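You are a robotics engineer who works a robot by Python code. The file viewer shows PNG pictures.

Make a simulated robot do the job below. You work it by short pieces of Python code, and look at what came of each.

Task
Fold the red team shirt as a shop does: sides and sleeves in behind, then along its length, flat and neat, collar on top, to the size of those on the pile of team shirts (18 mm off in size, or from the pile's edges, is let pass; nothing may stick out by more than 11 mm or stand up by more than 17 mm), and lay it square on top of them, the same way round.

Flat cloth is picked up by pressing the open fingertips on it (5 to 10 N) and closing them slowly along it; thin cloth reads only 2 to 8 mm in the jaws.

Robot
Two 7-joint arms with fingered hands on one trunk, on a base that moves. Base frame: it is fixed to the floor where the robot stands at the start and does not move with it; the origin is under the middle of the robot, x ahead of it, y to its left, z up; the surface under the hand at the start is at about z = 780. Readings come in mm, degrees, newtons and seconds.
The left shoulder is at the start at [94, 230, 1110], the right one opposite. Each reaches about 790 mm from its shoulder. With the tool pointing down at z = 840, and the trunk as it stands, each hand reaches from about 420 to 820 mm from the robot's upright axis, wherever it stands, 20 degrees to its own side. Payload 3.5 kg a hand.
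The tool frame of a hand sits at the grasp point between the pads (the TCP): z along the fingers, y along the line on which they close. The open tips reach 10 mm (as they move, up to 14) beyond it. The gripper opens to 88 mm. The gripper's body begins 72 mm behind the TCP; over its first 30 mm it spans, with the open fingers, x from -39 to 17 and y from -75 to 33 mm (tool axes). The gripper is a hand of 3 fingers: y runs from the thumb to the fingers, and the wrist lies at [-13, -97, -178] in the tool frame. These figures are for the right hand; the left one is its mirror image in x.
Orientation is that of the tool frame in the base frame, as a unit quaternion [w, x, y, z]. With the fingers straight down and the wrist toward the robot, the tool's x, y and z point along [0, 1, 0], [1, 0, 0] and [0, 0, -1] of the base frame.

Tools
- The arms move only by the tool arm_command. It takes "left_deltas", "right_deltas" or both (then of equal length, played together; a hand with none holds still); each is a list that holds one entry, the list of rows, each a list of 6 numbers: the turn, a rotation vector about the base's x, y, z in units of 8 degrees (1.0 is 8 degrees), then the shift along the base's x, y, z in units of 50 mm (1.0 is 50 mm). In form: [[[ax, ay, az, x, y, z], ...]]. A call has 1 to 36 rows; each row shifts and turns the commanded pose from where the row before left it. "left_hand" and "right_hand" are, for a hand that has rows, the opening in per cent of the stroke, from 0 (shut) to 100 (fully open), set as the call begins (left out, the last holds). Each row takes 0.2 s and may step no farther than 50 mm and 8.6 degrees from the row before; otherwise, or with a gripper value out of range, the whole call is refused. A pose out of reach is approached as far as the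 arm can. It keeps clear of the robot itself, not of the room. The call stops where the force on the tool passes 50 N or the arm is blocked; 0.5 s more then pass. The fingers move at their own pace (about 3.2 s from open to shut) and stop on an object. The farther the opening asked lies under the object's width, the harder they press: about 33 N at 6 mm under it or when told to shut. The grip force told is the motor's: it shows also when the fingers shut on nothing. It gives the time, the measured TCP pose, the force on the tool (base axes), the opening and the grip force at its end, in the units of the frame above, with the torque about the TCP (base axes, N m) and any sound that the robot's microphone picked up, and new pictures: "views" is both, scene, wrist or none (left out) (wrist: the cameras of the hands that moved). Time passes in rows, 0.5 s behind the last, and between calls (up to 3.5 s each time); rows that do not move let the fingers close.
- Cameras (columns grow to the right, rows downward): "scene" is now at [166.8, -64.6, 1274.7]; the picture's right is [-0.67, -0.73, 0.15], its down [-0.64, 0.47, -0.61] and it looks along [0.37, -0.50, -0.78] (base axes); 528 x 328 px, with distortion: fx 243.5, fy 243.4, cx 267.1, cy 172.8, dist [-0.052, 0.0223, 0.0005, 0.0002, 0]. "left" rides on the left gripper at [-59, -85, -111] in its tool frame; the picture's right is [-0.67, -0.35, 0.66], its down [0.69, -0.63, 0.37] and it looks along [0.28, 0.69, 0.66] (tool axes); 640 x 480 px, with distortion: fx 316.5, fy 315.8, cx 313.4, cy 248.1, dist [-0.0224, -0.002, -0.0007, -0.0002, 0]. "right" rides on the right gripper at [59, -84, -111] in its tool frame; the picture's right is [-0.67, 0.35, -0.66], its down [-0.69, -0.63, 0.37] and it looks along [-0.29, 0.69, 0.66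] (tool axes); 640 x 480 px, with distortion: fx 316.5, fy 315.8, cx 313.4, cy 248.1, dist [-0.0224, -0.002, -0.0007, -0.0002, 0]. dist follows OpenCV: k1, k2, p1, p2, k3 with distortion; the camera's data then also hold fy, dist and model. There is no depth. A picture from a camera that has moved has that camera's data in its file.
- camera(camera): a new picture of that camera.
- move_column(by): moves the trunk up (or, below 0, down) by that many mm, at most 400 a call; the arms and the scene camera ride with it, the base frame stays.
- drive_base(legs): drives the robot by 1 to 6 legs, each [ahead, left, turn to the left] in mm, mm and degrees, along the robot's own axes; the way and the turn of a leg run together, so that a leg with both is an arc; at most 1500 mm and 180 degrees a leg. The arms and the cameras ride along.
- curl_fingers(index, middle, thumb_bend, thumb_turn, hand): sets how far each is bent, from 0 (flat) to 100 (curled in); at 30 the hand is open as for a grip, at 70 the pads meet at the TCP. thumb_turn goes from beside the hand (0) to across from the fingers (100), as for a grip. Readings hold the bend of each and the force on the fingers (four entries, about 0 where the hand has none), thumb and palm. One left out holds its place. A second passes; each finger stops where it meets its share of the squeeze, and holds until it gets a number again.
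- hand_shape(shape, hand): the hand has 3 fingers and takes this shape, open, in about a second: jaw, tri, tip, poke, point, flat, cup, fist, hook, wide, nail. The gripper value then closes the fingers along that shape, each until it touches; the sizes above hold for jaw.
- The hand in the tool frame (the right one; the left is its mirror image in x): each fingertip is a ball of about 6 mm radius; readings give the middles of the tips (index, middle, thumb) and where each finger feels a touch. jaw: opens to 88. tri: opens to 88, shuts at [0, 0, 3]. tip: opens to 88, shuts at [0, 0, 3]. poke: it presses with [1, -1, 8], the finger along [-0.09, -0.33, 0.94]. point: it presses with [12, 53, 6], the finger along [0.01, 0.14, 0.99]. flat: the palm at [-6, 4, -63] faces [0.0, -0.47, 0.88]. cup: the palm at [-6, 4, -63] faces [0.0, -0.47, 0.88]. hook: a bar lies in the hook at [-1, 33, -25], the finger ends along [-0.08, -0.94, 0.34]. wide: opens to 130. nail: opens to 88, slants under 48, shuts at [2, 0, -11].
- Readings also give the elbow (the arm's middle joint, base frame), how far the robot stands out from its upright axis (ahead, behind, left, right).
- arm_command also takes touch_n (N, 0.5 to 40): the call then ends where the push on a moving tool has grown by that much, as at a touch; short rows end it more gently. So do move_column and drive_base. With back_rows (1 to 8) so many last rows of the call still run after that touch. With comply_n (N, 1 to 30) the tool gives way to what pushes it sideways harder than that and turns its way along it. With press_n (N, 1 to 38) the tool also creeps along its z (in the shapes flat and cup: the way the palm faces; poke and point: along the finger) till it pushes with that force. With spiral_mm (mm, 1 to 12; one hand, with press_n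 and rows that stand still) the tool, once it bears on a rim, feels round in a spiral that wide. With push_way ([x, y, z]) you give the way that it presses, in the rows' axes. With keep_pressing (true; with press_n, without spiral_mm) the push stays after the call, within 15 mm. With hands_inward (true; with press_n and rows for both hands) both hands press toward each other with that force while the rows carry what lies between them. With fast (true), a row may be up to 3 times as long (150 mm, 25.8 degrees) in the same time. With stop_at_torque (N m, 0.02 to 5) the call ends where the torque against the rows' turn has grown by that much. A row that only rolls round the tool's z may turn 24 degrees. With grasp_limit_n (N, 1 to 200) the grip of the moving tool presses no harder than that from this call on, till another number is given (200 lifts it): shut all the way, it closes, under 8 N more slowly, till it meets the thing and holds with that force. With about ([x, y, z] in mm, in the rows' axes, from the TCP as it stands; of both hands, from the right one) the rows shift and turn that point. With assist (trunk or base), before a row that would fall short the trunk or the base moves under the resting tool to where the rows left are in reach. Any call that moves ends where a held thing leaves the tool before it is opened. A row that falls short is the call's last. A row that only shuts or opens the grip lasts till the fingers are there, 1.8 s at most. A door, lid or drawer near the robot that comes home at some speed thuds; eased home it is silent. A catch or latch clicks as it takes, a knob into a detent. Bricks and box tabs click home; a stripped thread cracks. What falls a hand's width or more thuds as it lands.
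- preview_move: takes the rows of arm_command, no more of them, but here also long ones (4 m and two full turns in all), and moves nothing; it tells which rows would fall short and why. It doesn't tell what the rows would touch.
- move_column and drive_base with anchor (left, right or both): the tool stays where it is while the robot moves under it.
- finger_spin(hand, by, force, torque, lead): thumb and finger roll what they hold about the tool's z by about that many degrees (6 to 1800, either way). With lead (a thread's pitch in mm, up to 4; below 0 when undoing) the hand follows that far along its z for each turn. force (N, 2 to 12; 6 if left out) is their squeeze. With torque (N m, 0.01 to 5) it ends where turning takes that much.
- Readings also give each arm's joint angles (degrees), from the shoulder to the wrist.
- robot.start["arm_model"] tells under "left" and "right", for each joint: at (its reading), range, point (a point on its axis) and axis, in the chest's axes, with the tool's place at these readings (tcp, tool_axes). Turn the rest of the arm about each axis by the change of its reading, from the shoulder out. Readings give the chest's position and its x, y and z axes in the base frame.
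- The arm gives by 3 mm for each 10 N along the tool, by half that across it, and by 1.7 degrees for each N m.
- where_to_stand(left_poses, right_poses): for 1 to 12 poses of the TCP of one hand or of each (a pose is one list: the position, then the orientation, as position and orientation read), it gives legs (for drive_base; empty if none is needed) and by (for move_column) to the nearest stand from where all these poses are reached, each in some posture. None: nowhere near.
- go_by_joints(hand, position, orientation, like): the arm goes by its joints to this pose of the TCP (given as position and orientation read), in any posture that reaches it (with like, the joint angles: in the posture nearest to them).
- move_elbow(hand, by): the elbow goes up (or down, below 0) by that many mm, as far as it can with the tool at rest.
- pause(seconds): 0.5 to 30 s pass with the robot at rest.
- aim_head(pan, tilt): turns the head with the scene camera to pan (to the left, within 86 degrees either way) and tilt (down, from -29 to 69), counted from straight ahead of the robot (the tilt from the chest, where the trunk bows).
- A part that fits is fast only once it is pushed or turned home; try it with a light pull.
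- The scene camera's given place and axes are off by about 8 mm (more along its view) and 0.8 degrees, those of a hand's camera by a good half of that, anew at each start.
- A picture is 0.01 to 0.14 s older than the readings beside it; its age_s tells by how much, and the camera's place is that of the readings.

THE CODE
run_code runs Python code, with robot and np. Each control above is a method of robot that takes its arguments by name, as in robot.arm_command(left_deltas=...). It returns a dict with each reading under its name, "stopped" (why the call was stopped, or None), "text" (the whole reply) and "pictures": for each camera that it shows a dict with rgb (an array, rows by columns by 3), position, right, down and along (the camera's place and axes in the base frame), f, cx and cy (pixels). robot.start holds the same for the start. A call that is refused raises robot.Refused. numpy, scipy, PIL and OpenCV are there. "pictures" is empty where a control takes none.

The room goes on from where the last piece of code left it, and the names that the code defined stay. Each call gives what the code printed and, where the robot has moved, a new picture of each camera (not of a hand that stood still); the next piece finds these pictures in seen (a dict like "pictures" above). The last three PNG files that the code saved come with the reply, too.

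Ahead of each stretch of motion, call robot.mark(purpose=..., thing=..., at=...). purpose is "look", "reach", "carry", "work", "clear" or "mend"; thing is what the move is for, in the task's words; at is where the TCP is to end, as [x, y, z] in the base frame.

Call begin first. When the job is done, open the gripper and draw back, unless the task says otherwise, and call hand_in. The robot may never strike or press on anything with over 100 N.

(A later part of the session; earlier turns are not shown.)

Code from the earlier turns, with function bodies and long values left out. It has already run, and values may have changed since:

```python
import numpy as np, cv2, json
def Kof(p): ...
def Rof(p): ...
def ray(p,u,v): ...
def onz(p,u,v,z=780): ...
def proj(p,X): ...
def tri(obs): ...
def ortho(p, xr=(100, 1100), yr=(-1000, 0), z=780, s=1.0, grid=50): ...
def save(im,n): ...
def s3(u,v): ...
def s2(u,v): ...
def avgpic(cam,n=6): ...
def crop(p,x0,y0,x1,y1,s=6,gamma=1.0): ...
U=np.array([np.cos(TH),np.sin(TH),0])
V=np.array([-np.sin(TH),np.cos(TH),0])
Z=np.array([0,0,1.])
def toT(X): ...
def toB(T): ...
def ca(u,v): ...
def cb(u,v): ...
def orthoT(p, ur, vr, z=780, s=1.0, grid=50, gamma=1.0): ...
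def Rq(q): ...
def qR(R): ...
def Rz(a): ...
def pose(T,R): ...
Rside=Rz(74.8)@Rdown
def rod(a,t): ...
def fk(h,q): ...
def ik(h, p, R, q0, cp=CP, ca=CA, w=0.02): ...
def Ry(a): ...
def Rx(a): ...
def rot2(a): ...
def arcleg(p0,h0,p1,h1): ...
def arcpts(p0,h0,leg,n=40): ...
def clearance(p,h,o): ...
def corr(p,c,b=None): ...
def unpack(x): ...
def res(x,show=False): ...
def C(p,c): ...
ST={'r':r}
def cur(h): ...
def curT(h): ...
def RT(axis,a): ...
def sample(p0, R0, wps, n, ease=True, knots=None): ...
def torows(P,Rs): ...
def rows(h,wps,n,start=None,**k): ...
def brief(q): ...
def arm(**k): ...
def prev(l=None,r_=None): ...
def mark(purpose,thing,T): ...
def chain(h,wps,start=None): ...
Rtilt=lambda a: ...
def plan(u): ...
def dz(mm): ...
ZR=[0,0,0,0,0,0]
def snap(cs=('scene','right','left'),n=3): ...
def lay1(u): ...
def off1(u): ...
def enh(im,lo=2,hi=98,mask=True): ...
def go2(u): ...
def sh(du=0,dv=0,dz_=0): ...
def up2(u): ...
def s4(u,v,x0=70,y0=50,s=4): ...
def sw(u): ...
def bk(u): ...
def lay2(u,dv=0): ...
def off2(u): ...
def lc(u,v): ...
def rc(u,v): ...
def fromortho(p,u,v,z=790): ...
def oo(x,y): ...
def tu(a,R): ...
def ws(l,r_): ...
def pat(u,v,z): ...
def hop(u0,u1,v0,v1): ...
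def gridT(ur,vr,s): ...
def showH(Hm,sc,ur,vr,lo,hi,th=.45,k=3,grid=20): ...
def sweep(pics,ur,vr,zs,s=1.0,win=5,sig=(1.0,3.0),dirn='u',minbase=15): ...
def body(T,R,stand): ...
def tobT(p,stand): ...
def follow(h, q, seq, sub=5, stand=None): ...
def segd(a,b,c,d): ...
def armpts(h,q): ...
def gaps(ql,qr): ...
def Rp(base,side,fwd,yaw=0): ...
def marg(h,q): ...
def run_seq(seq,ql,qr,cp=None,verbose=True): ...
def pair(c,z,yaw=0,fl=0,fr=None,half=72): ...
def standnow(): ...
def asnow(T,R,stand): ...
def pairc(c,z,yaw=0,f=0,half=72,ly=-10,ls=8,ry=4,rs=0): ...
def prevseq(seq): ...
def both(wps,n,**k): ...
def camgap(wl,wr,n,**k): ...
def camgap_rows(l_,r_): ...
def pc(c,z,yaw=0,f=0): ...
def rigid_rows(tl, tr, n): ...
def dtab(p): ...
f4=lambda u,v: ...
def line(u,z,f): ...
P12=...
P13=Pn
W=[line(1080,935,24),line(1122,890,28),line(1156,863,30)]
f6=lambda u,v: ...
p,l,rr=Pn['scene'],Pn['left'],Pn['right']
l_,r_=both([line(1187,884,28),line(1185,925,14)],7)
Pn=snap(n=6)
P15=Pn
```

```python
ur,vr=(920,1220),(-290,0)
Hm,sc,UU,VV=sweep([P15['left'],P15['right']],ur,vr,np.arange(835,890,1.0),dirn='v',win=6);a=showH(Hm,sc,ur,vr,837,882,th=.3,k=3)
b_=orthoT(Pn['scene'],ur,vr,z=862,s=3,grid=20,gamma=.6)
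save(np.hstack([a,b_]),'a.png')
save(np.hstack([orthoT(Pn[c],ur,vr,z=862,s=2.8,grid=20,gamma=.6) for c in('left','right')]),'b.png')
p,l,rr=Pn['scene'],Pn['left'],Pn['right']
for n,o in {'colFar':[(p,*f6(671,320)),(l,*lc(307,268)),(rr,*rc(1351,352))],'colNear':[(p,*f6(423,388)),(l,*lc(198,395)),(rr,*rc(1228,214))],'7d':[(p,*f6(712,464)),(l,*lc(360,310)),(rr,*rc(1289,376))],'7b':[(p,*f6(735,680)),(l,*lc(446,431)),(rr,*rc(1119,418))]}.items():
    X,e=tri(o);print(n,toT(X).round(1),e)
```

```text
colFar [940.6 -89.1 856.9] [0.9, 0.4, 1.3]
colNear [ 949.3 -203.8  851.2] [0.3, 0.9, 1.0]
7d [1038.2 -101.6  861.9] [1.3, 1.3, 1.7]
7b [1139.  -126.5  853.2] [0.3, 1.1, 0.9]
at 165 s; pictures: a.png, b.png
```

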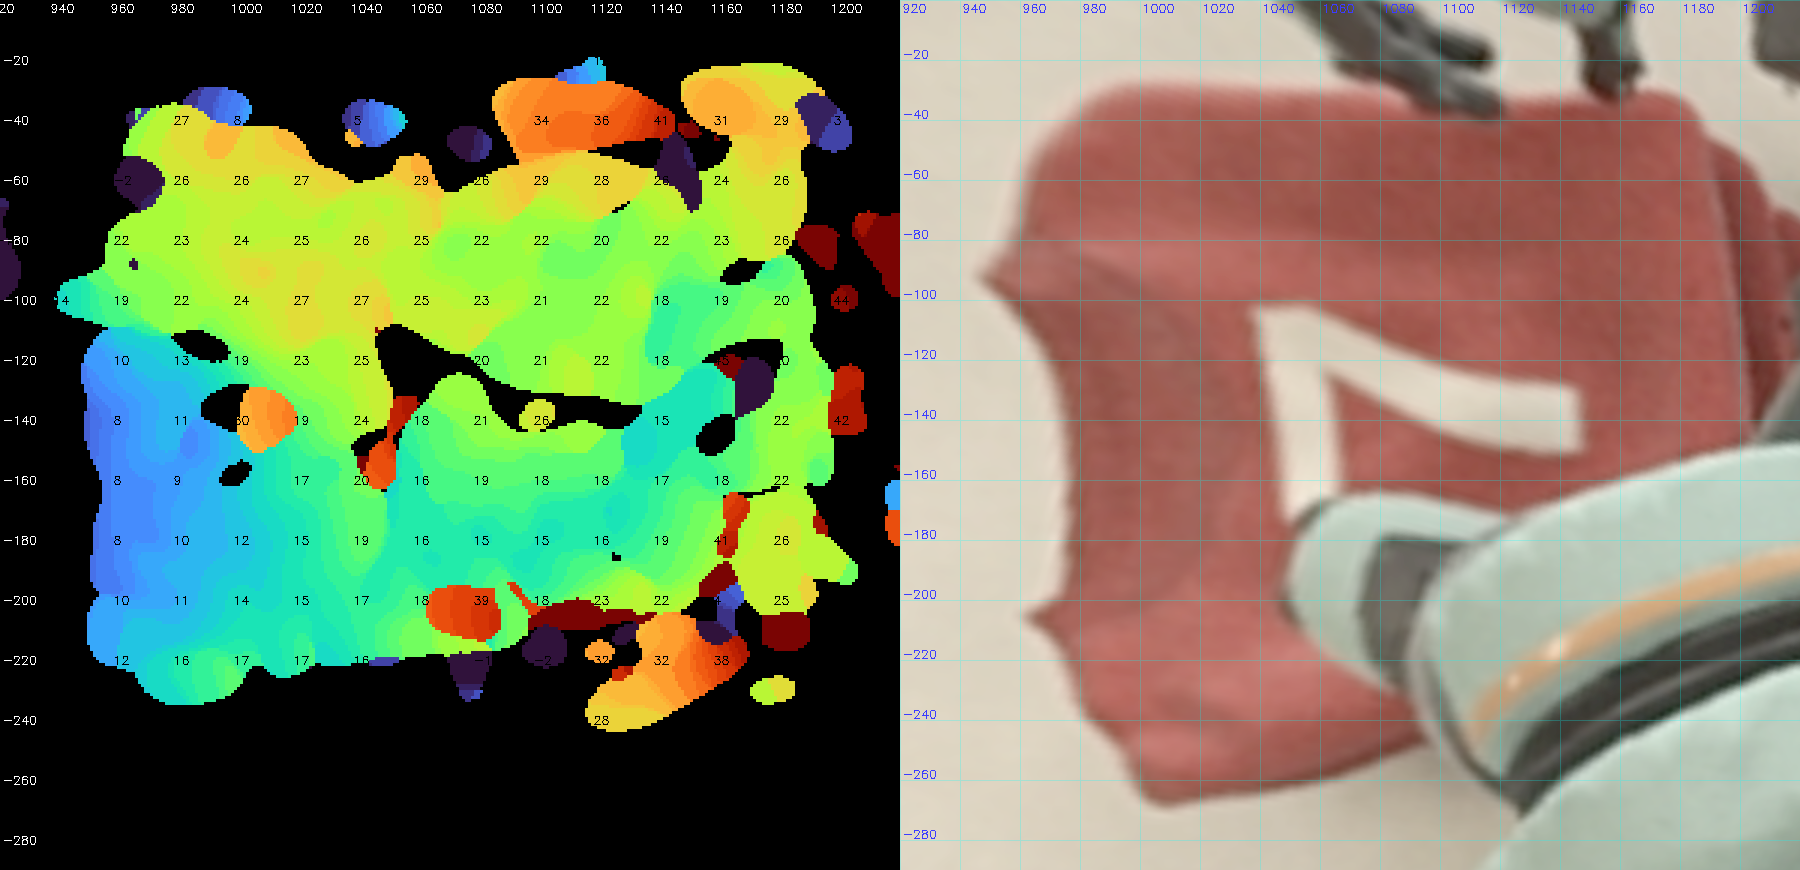

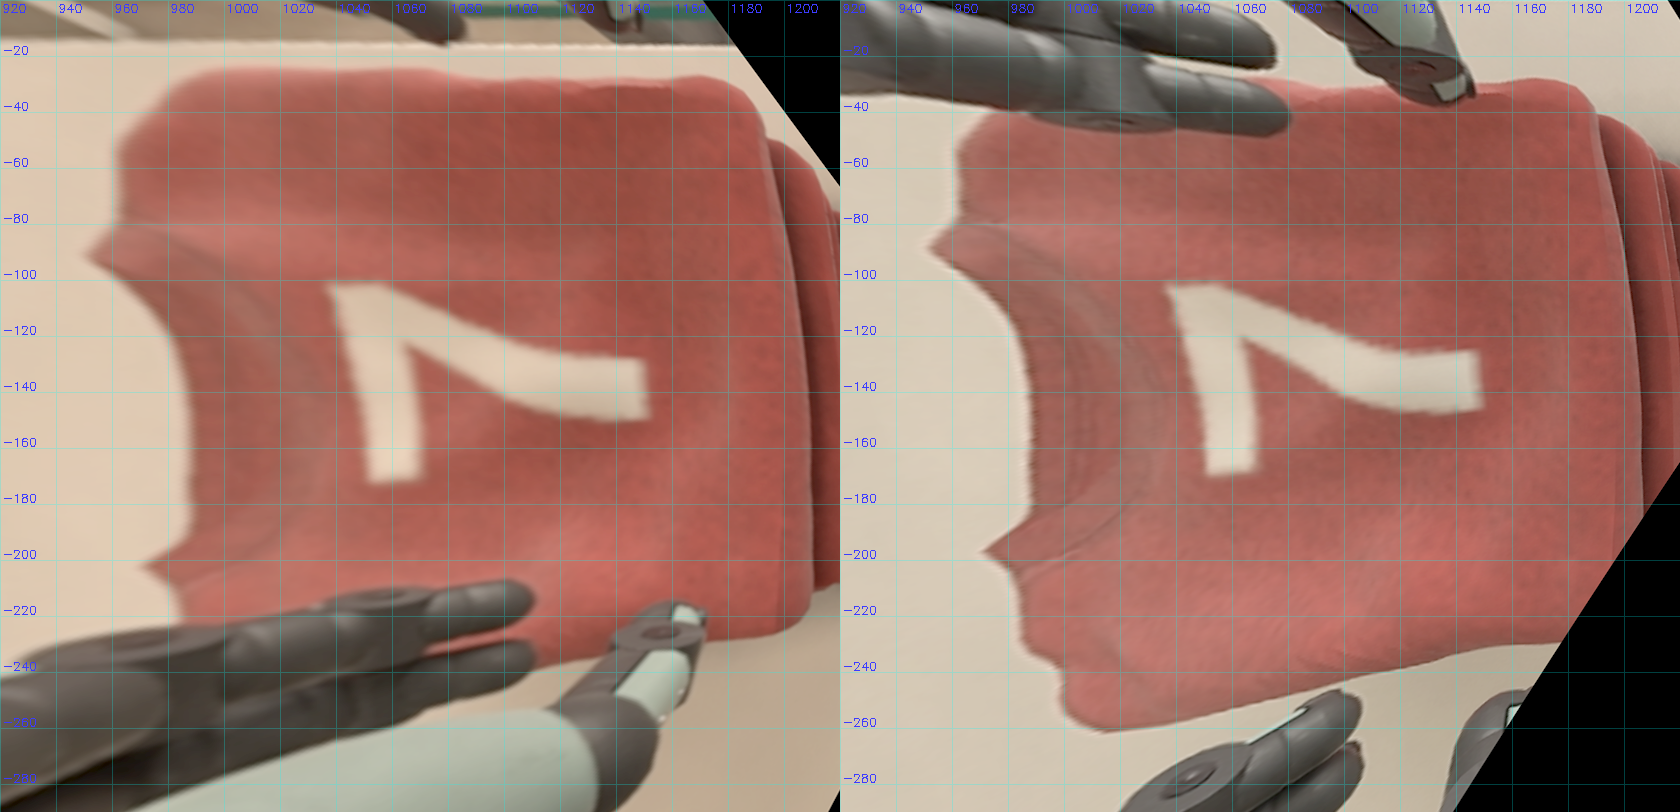

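```python
def Rh(head,tilt=0,roll=0):
    # head: direction of y_tool in T degrees (180 = -u); tilt>0: fingers point forward along y
    return Rz(head-90)@RT(U,tilt)@RT(V,roll)@Rside
print(toT(Rh(120,25)[:,1]).round(2),toT(Rh(120,25)[:,2]).round(2))
wl=[((1150,-270,930),Rh(160,18)),((1050,-325,880),Rh(130,28)),((1005,-335,835),Rh(118,32))]
wr=[((1140,0,930),Rh(205,18)),((1040,35,880),Rh(235,28)),((990,40,835),Rh(250,32))]
l_,r_=rows('left',wl,14),rows('right',wr,14);prev(l_,r_)
print(np.linalg.norm(np.array(l_)[:,:3],axis=1).max(),np.linalg.norm(np.array(r_)[:,:3],axis=1).max())
for h,w in(('left',wl),('right',wr)):
    q0=np.array(ST['r'][h+'_joint angles']);o=follow(h,q0,[body(*x,standnow()) for x in w],sub=3)
    print(h,o[-1][0].round(0),round(o[-1][1]),[tobT(x,standnow()).round(0) for x in armpts(h,o[-1][0])])
def fakecam(h,T,R):
    sg=1 if h=='right' else -1;p=dict(P15[h]);r0=Rq(ST['r'][h+'_orientation']);p0=np.array(ST['r'][h+'_position'])
    M=R@r0.T;p['position']=toB(T)+M@(p['position']-p0)
    for k in('right','down','along'):p[k]=M@p[k]
    return p
print(proj(fakecam('left',*wl[-1]),[toB(x) for x in[(1000,-265,855),(955,-245,840),(1190,-225,850),(949,-204,851)]]).round(0))
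print(proj(fakecam('right',*wr[-1]),[toB(x) for x in[(990,-30,860),(950,-50,840),(1180,-32,850),(940,-89,857)]]).round(0))
```

```text
[-0.45  0.78  0.42] [-0.21  0.37 -0.91]
right hand would fall short: row 12, 13, 14 (row 12: the arm is stretched; short by 5.0 mm and 1.0 degrees; the last pose is in reach with the trunk moved by -150.0 mm; with assist the robot looks for a place from which the rows are in reach)
left fingertips at the last pose, as now bent (base frame): [[884.0, -572.0, 840.0], [870.0, -574.0, 839.0], [885.0, -599.0, 825.0]]
right fingertips at the last pose, as now bent (base frame): [[962.0, -236.0, 840.0], [950.0, -227.0, 841.0], [974.0, -210.0, 825.0]]
0.712937112783179 0.7365548011446472
left [ 79.  65. -88.  92.  33.  10.  45.] 0 [array([1247., -688., 1064.]), array([1077., -497.,  935.]), array([1053., -451.,  915.]), array([1005., -335.,  835.]), array([1119., -423.,  884.])]
right [  78.   34.  -39.   11.  161. -101.  -71.] 26 [array([1321.,   71., 1016.]), array([1071.,  194.,  944.]), array([1051.,  147.,  924.]), array([1013.,   29.,  842.]), array([1119.,  125.,  891.])]
[[ 338.  209.]
 [ 325.  238.]
 [ 701. -113.]
 [ 328.  206.]]
[[   307.    198.]
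 [   313.    237.]
 [-10000. -10000.]
 [   322.    207.]]
at 165 s; pictures: scene
```

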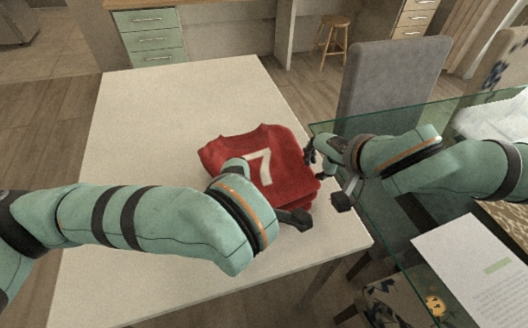

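```python
wl=[((1150,-280,930),Rh(165,18)),((1040,-345,880),Rh(145,28)),((965,-355,835),Rh(132,32))]
wr=[((1140,10,930),Rh(200,18)),((1055,60,880),Rh(215,28)),((1000,70,835),Rh(225,32))]
l_,r_=rows('left',wl,13),rows('right',wr,13);prev(l_,r_)
print(proj(fakecam('left',*wl[-1]),[toB(x) for x in[(1000,-265,855),(955,-245,840),(1100,-235,850),(949,-204,851)]]).round(0))
print(proj(fakecam('right',*wr[-1]),[toB(x) for x in[(990,-30,860),(950,-50,840),(1100,-32,850),(940,-89,857)]]).round(0))
if 'every row' in robot.preview_move(left_deltas=[l_],right_deltas=[r_])['text']:
    mark("look","red team shirt",(965,-355,835))
    q=arm(left_deltas=l_,right_deltas=r_,left_hand=30,right_hand=30)
    Pn=snap(n=8);P16=Pn
    save(np.hstack([crop(Pn['left'],300,0,640,300,2.6,.45),crop(Pn['right'],0,0,340,300,2.6,.45)]),'a.png')
    save(orthoT(Pn['scene'],(900,1260),(-300,20),z=858,s=3,grid=20,gamma=.6),'b.png')
```

```text
every row is in reach
left fingertips at the last pose, as now bent (base frame): [[836.0, -581.0, 841.0], [824.0, -586.0, 840.0], [844.0, -607.0, 825.0]]
right fingertips at the last pose, as now bent (base frame): [[973.0, -206.0, 840.0], [966.0, -194.0, 841.0], [995.0, -188.0, 825.0]]
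[[412. 141.]
 [390. 177.]
 [652. -53.]
 [395. 140.]]
[[264. 148.]
 [263. 177.]
 [ 61.   0.]
 [265. 140.]]
t 169.3 stopped None {"left joints allow a turn about the tool's z of": [280.0, -170.0], "right joints allow a turn about the tool's z of": [30.0, -20.0]}
left T [ 965.2 -354.9  835.2] zT [-0.35  0.39 -0.85] yT [-0.57  0.63  0.52] F_T [0.7 1.  0.5] w 26.0 g 0.0 ff [0.0, 0.1, 0.1, 0.0, 0.0, 0.0] q [ 66.  64. -68.  92.  40.  -7.  44.]
right T [1000.    70.8  834.9] zT [-0.37 -0.38 -0.85] yT [-0.6  -0.6   0.53] F_T [ 0.7 -0.2  1.7] w 24.6 g 0.1 ff [0.0, 0.1, 0.1, 0.0, 0.1, 0.1] q [ 59.  48. -33.  52. 142. -60. -60.]
at 169 s; pictures: scene, right, left, a.png, b.png
```

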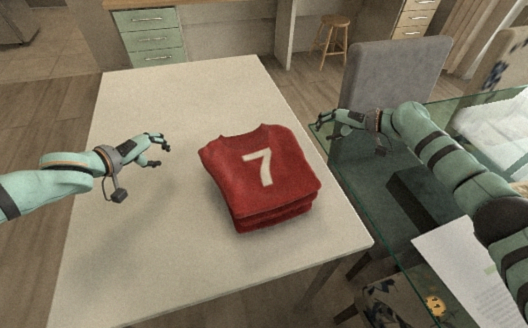

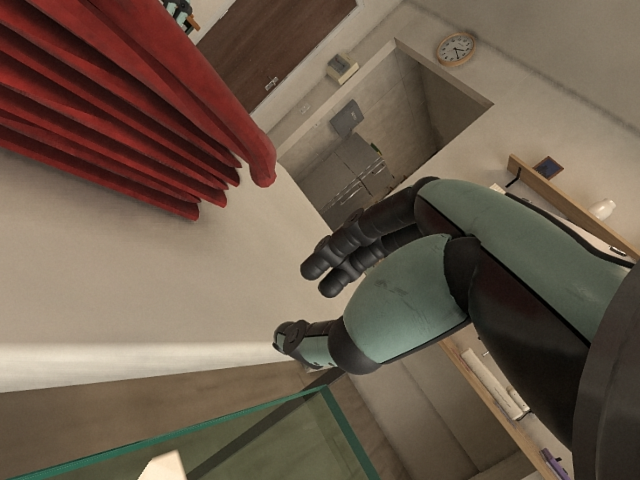

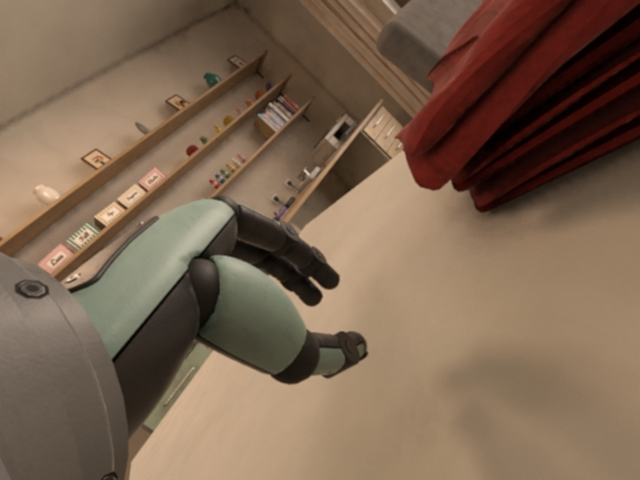

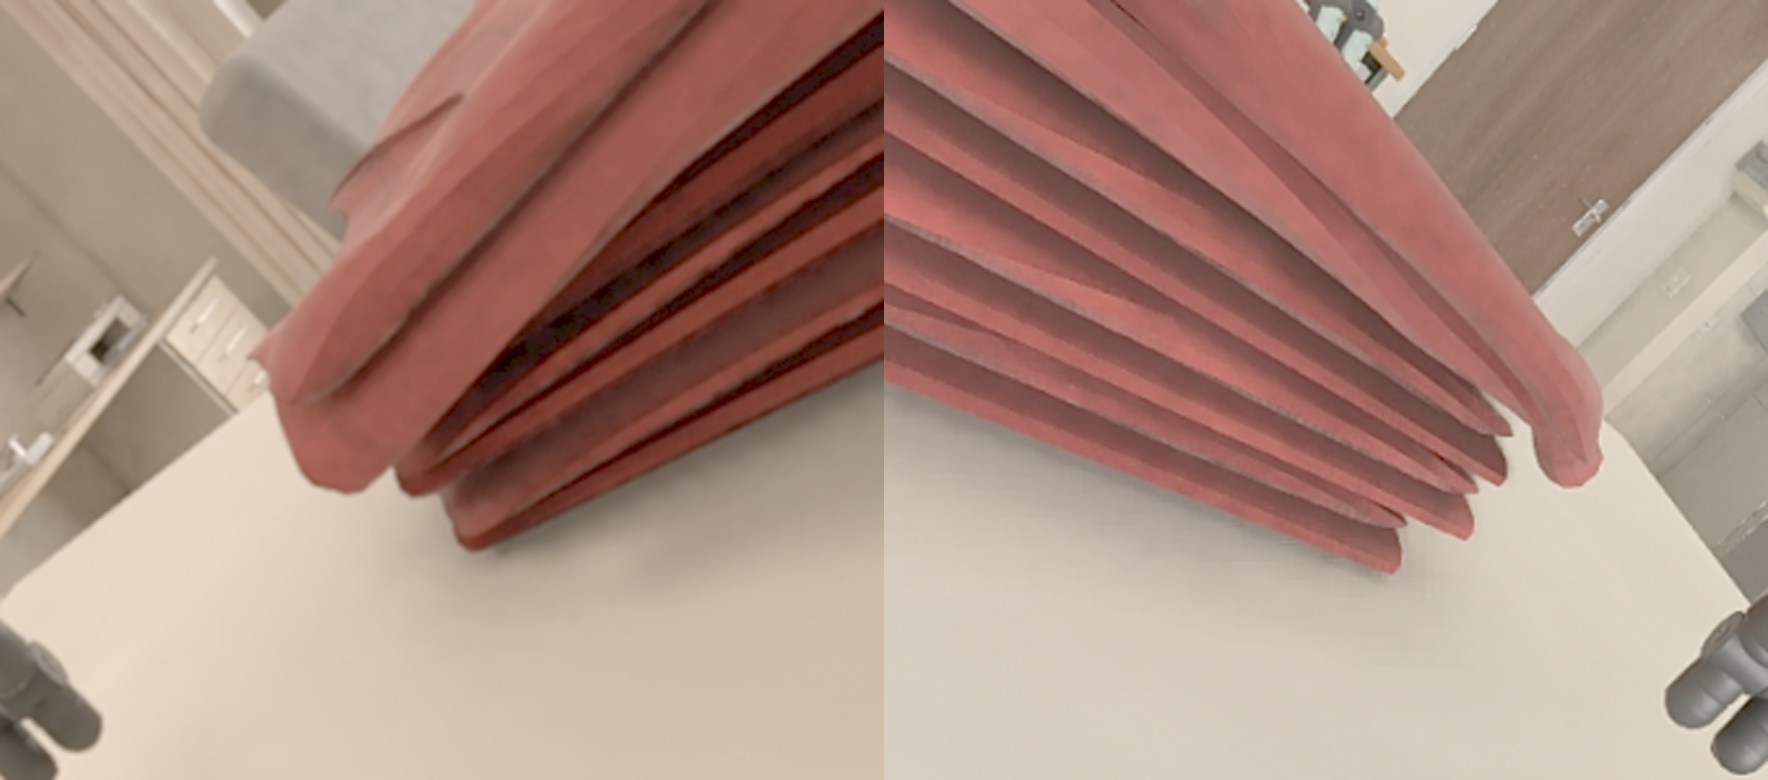

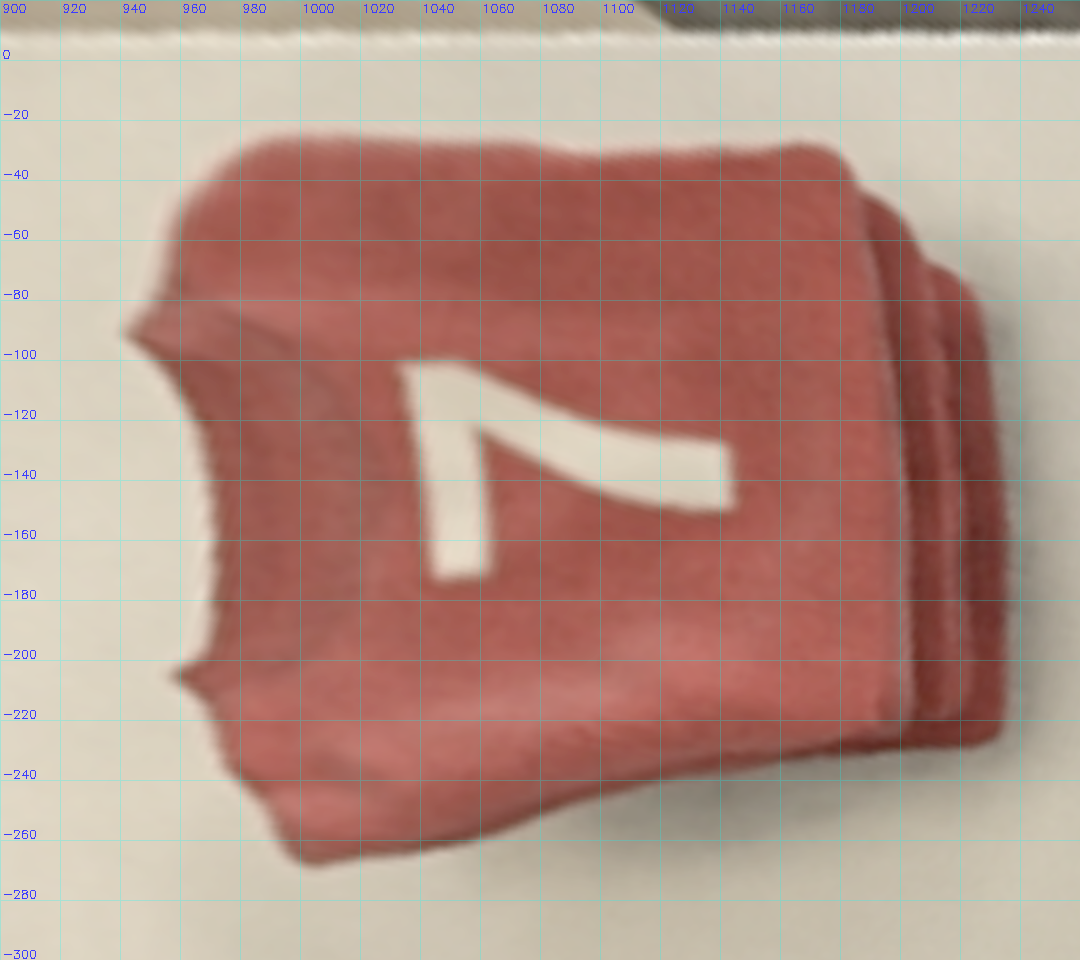

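```python
P=snap(n=4)
save(crop(P['scene'],0,0,528,328,s=2),'a.png')
save(crop(P['left'],0,0,640,480,s=2,gamma=.8),'b.png')
save(crop(P['right'],0,0,640,480,s=2,gamma=.8),'c.png')
for c in P: print(c, toT(P[c]['position']).round(0), toT(P[c]['along']).round(2))
```

```text
scene [1435. -250. 1273.] [-0.6   0.22 -0.77]
right [1133.  123.  881.] [-0.87 -0.46 -0.19]
left [1103. -419.  890.] [-0.84  0.5  -0.19]
at 169 s; pictures: a.png, b.png, c.png
```

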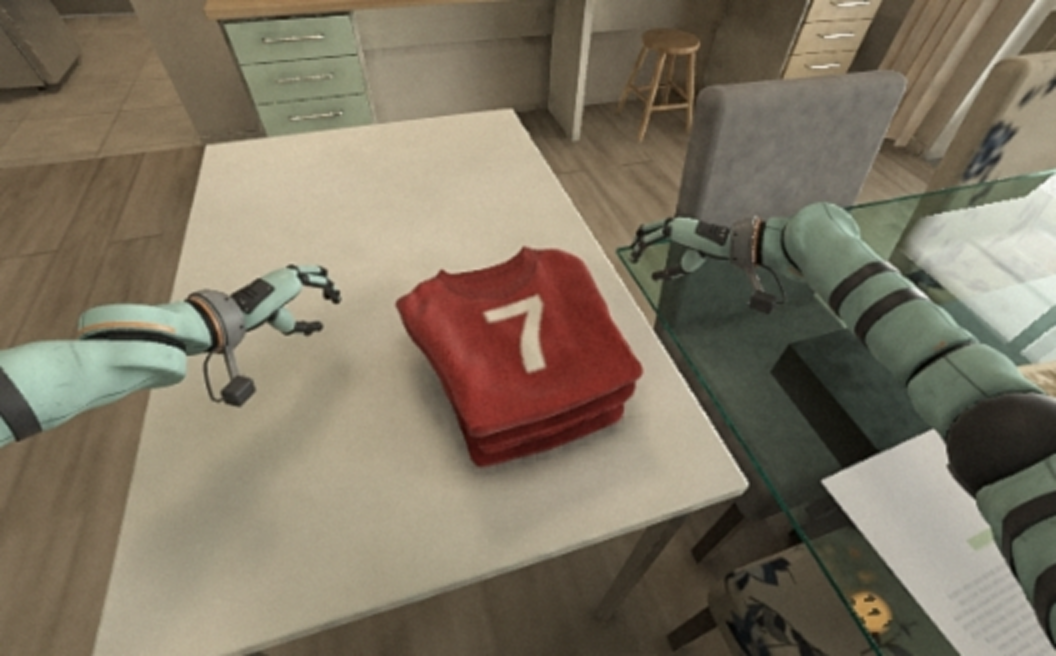

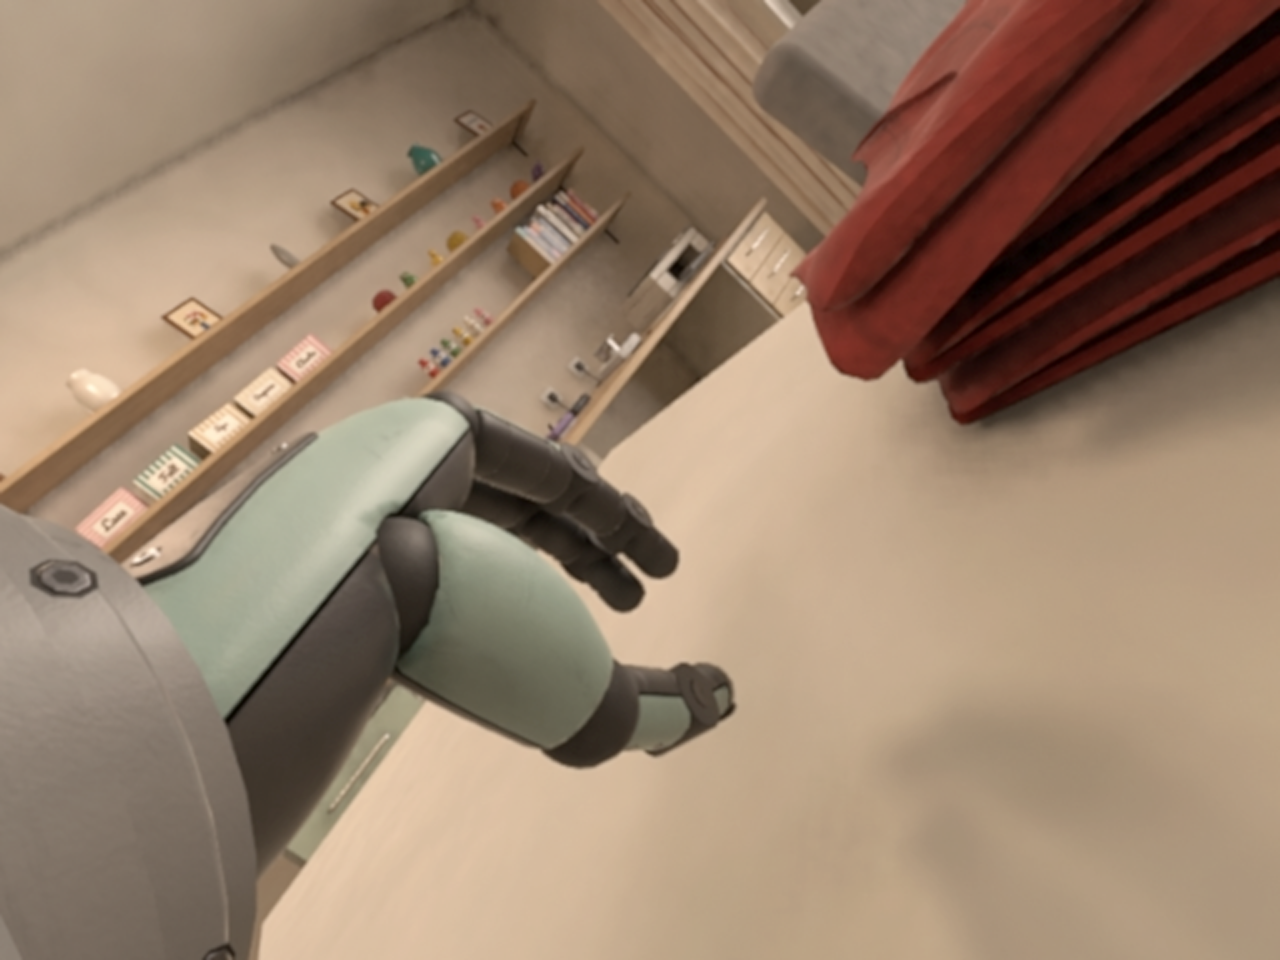

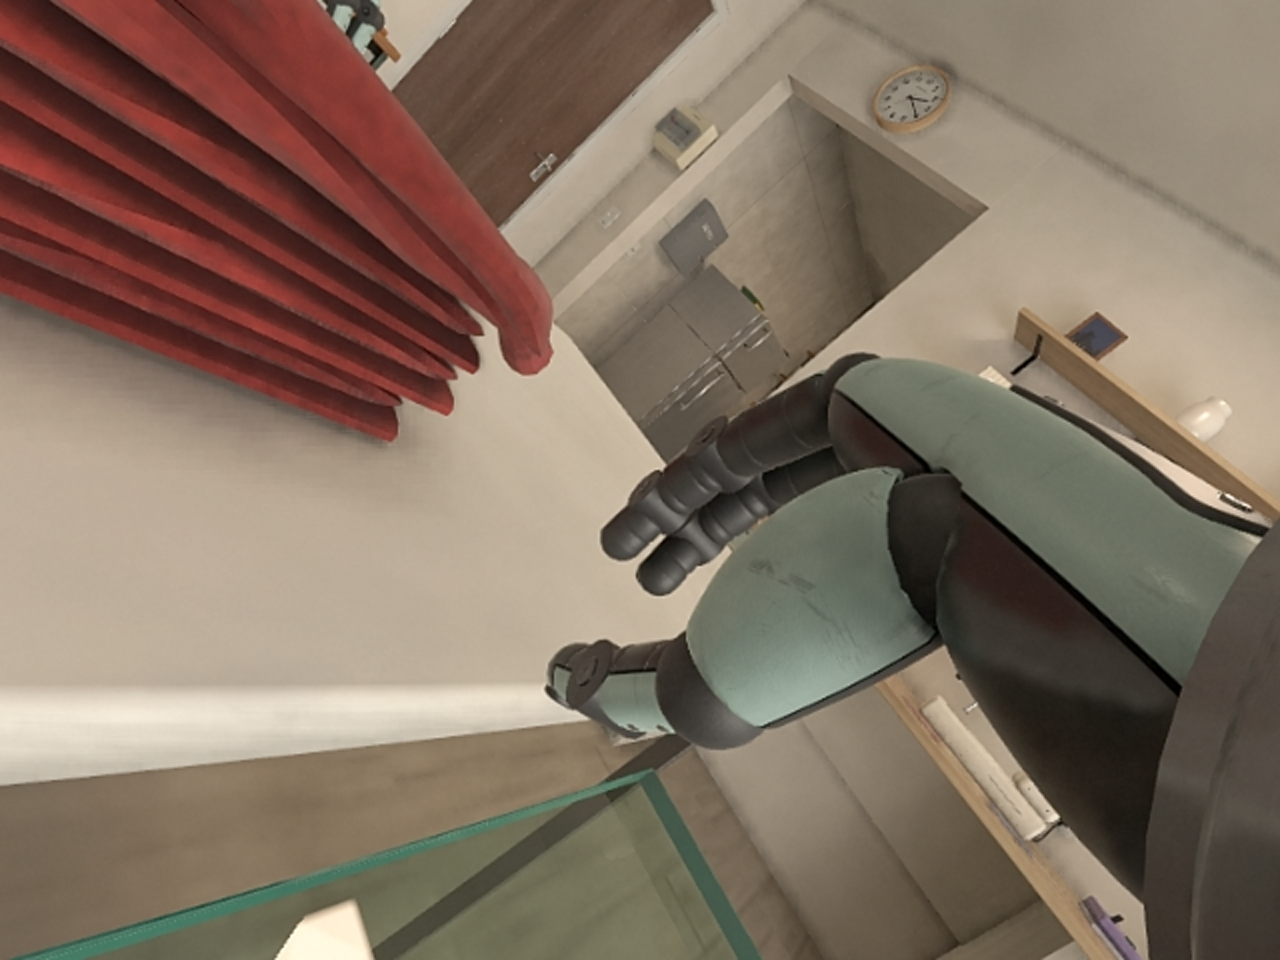

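```python
def upview(p,target,fov=50,W=1200,H=800,gamma=.75):
    c=p['position'];a=toB(np.array(target,float))-c;a/=np.linalg.norm(a)
    r_=np.cross(a,Z);r_/=np.linalg.norm(r_);d=np.cross(a,r_)
    f=W/2/np.tan(np.radians(fov/2))
    xs,ys=np.meshgrid(np.arange(W)-W/2,np.arange(H)-H/2)
    X=c+200*(a+xs.reshape(-1,1)/f*r_+ys.reshape(-1,1)/f*d)
    uv=proj(p,X).reshape(H,W,2).astype(np.float32)
    im=cv2.remap(p['rgb'],uv[...,0],uv[...,1],cv2.INTER_CUBIC)
    im=((im/255.)**gamma*255).astype(np.uint8)
    def pr(T):
        q=toB(np.array(T,float))-c
        return (int(W/2+f*q@r_/(q@a)),int(H/2+f*q@d/(q@a)))
    def un(x,y):
        X=c+200*(a+(x-W/2)/f*r_+(y-H/2)/f*d); return proj(p,X[None])[0]
    return im,pr,un
imL,prL,unL=upview(P['left'],(1010,-245,840),fov=55)
imR,prR,unR=upview(P['right'],(1020,-45,840),fov=55)
def draw(im,pr,pts,col):
    for a,b in zip(pts[:-1],pts[1:]): cv2.line(im,pr(a),pr(b),col,1)
a=imL.copy();b=imR.copy()
for z in(779,837):
    draw(a,prL,[(u,-246+(u-985)*.12,z) for u in range(960,1190,20)],(0,255,0))
    draw(b,prR,[(u,-50+(u-965)*.08,z) for u in range(945,1170,20)],(0,255,0))
for u in range(960,1190,20):
    cv2.putText(a,str(u),prL((u,-246+(u-985)*.12,779)),0,.4,(0,0,255),1)
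    cv2.putText(b,str(u),prR((u,-50+(u-965)*.08,779)),0,.4,(0,0,255),1)
save(a,'b.png');save(b,'c.png')
save(orthoT(P['scene'],(900,1240),(-310,20),z=855,s=3,grid=20,gamma=.8),'a.png')
```

```text
at 169 s; pictures: b.png, c.png, a.png
```

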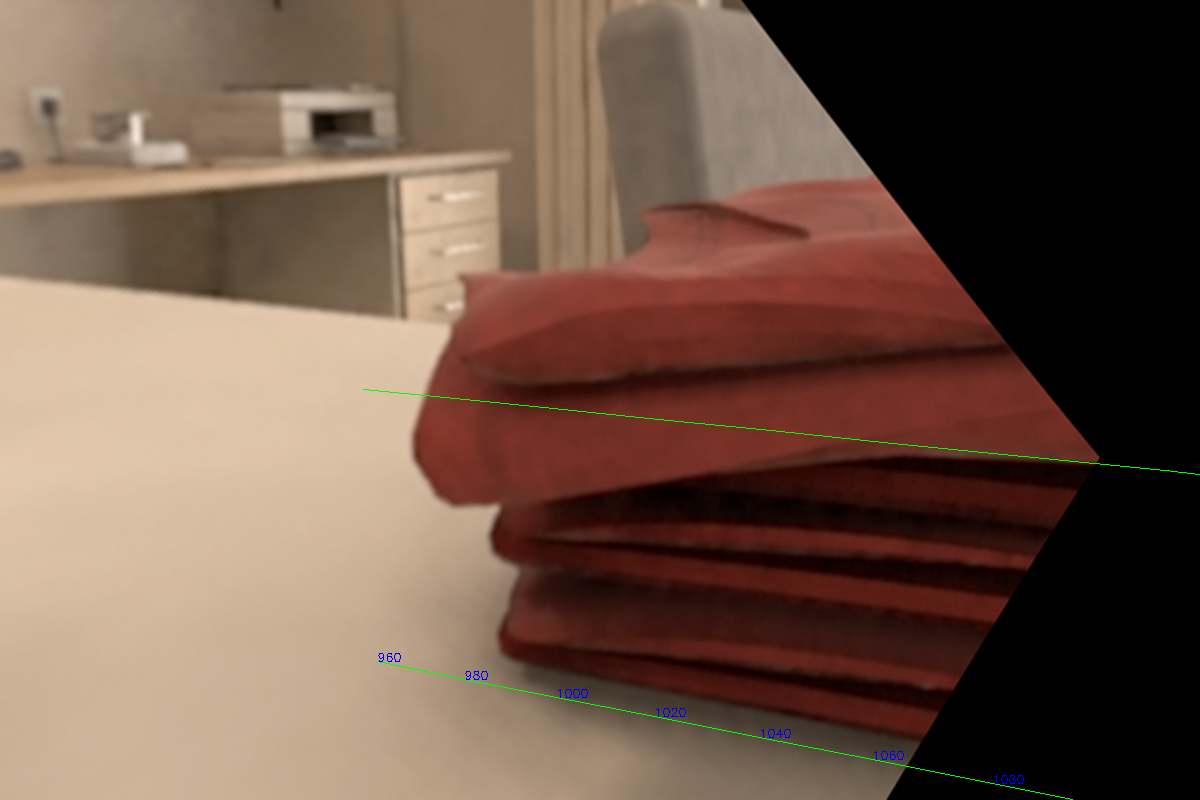

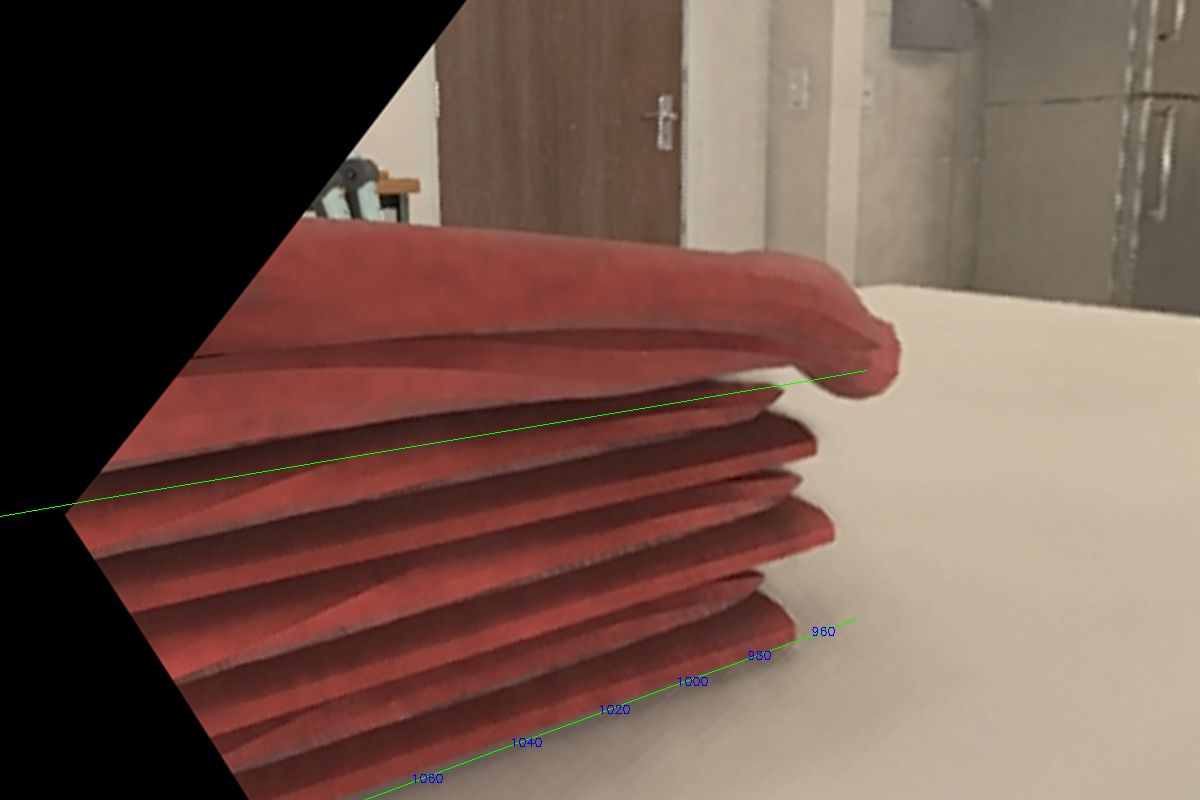

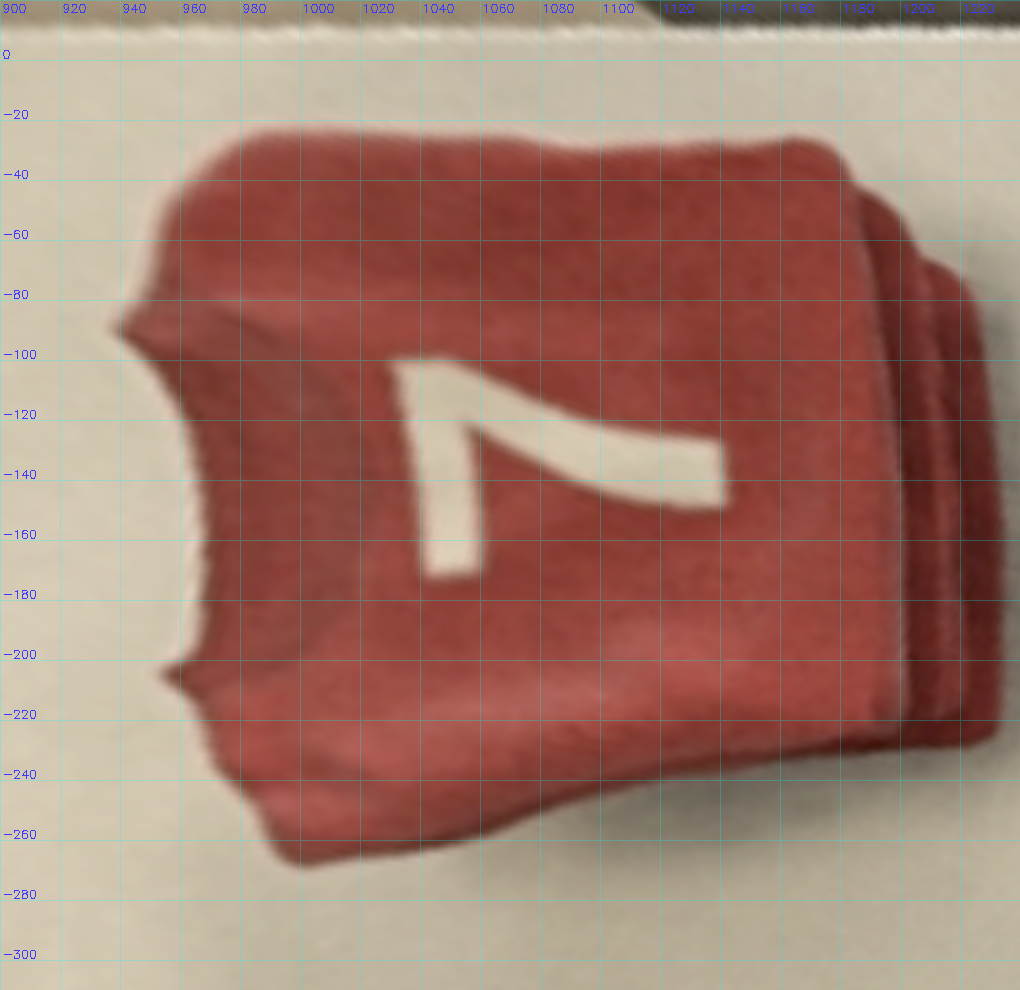

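```python
names=[k for k,v in globals().items() if isinstance(v,dict) and any(c in v for c in('scene','left','right')) and all(isinstance(x,dict) and 'rgb' in x for x in v.values())]
def sheet(ims,cols):
    h,w=ims[0].shape[:2];rws=-(-len(ims)//cols);S=np.zeros((rws*h,cols*w,3),np.uint8)
    for i,a in enumerate(ims): S[i//cols*h:(i//cols+1)*h,i%cols*w:(i%cols+1)*w]=a
    return S
def lab(a,t):
    a=np.ascontiguousarray(a.astype(np.uint8));cv2.putText(a,t,(5,20),0,.7,(255,255,0),2);return a
PS=[globals()['P%d'%i] for i in range(17)]
save(sheet([lab(PS[i]['scene']['rgb'].copy(),str(i)) for i in range(0,9)],3),'a.png')
save(sheet([lab(PS[i]['scene']['rgb'].copy(),str(i)) for i in range(9,17)],3),'b.png')
save(sheet([lab(PS[i][h]['rgb'].copy(),str(i)+h) for i in (11,12,13,14) for h in('left','right')],4),'c.png')
```

```text
at 169 s; pictures: a.png, b.png
```

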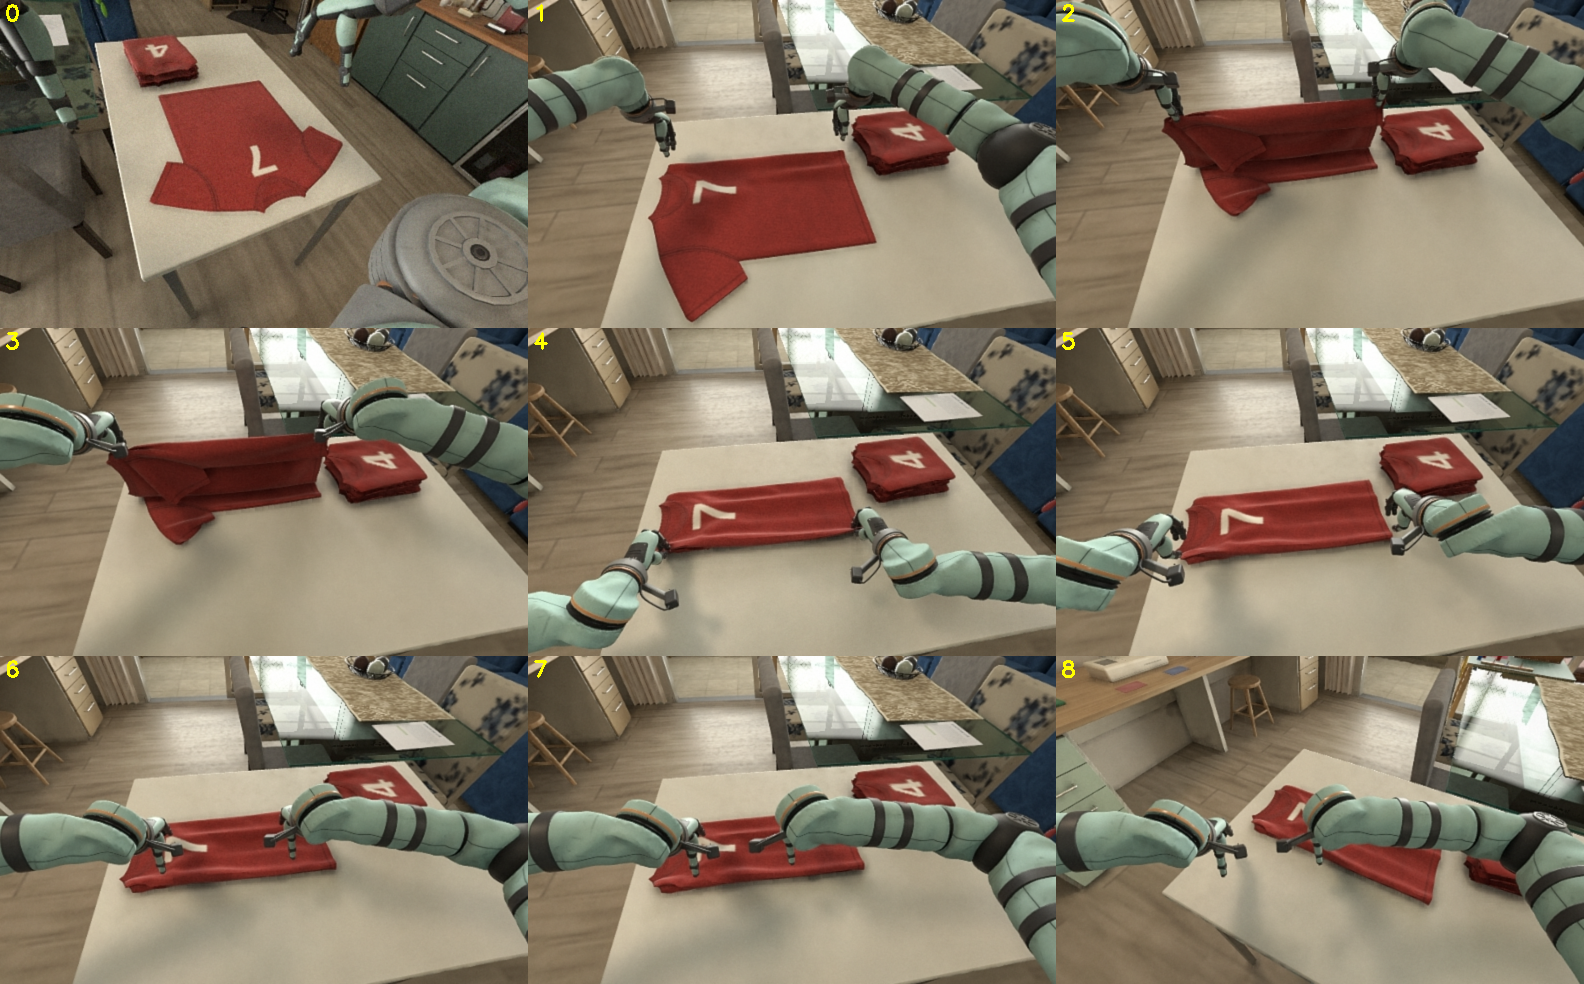

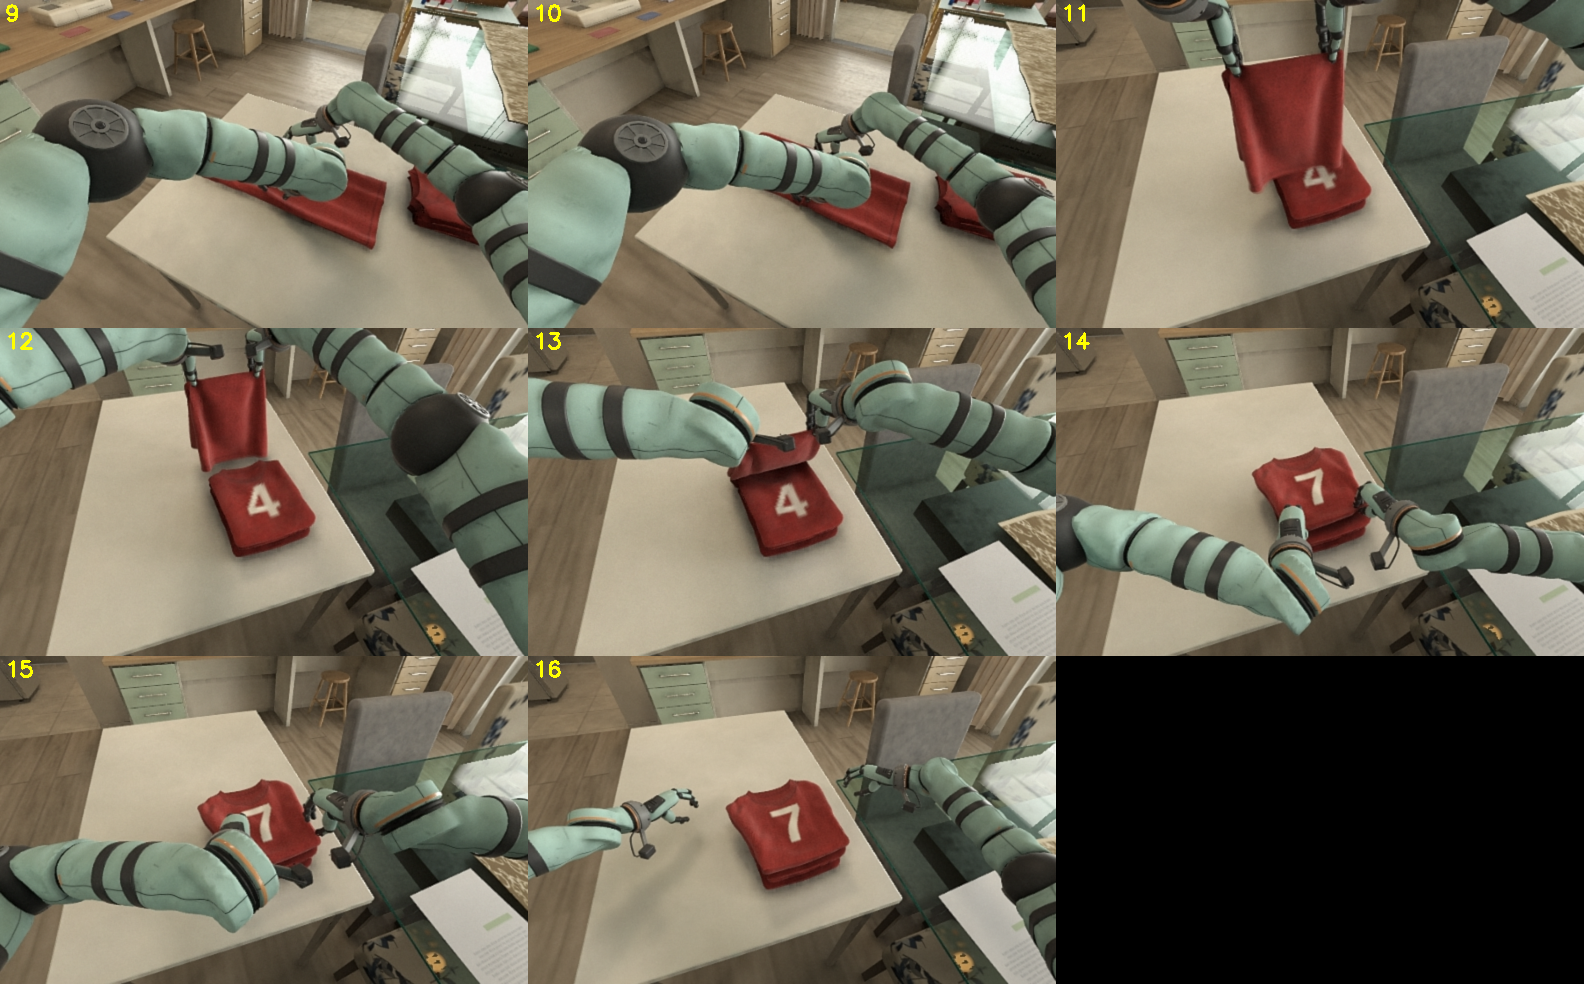

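```python
g=lambda a:((a/255.)**.7*255).astype(np.uint8)
save(sheet([lab(g(PS[i][h]['rgb']),str(i)+h) for i in (11,12) for h in('left','right')],2),'a.png')
save(sheet([lab(g(PS[i][h]['rgb']),str(i)+h) for i in (13,14) for h in('left','right')],2),'b.png')
save(np.hstack([crop(PS[11]['scene'],140,30,330,230,4,.7),crop(PS[12]['scene'],150,10,340,210,4,.7)]),'c.png')
```

```text
at 169 s; pictures: a.png, b.png, c.png
```

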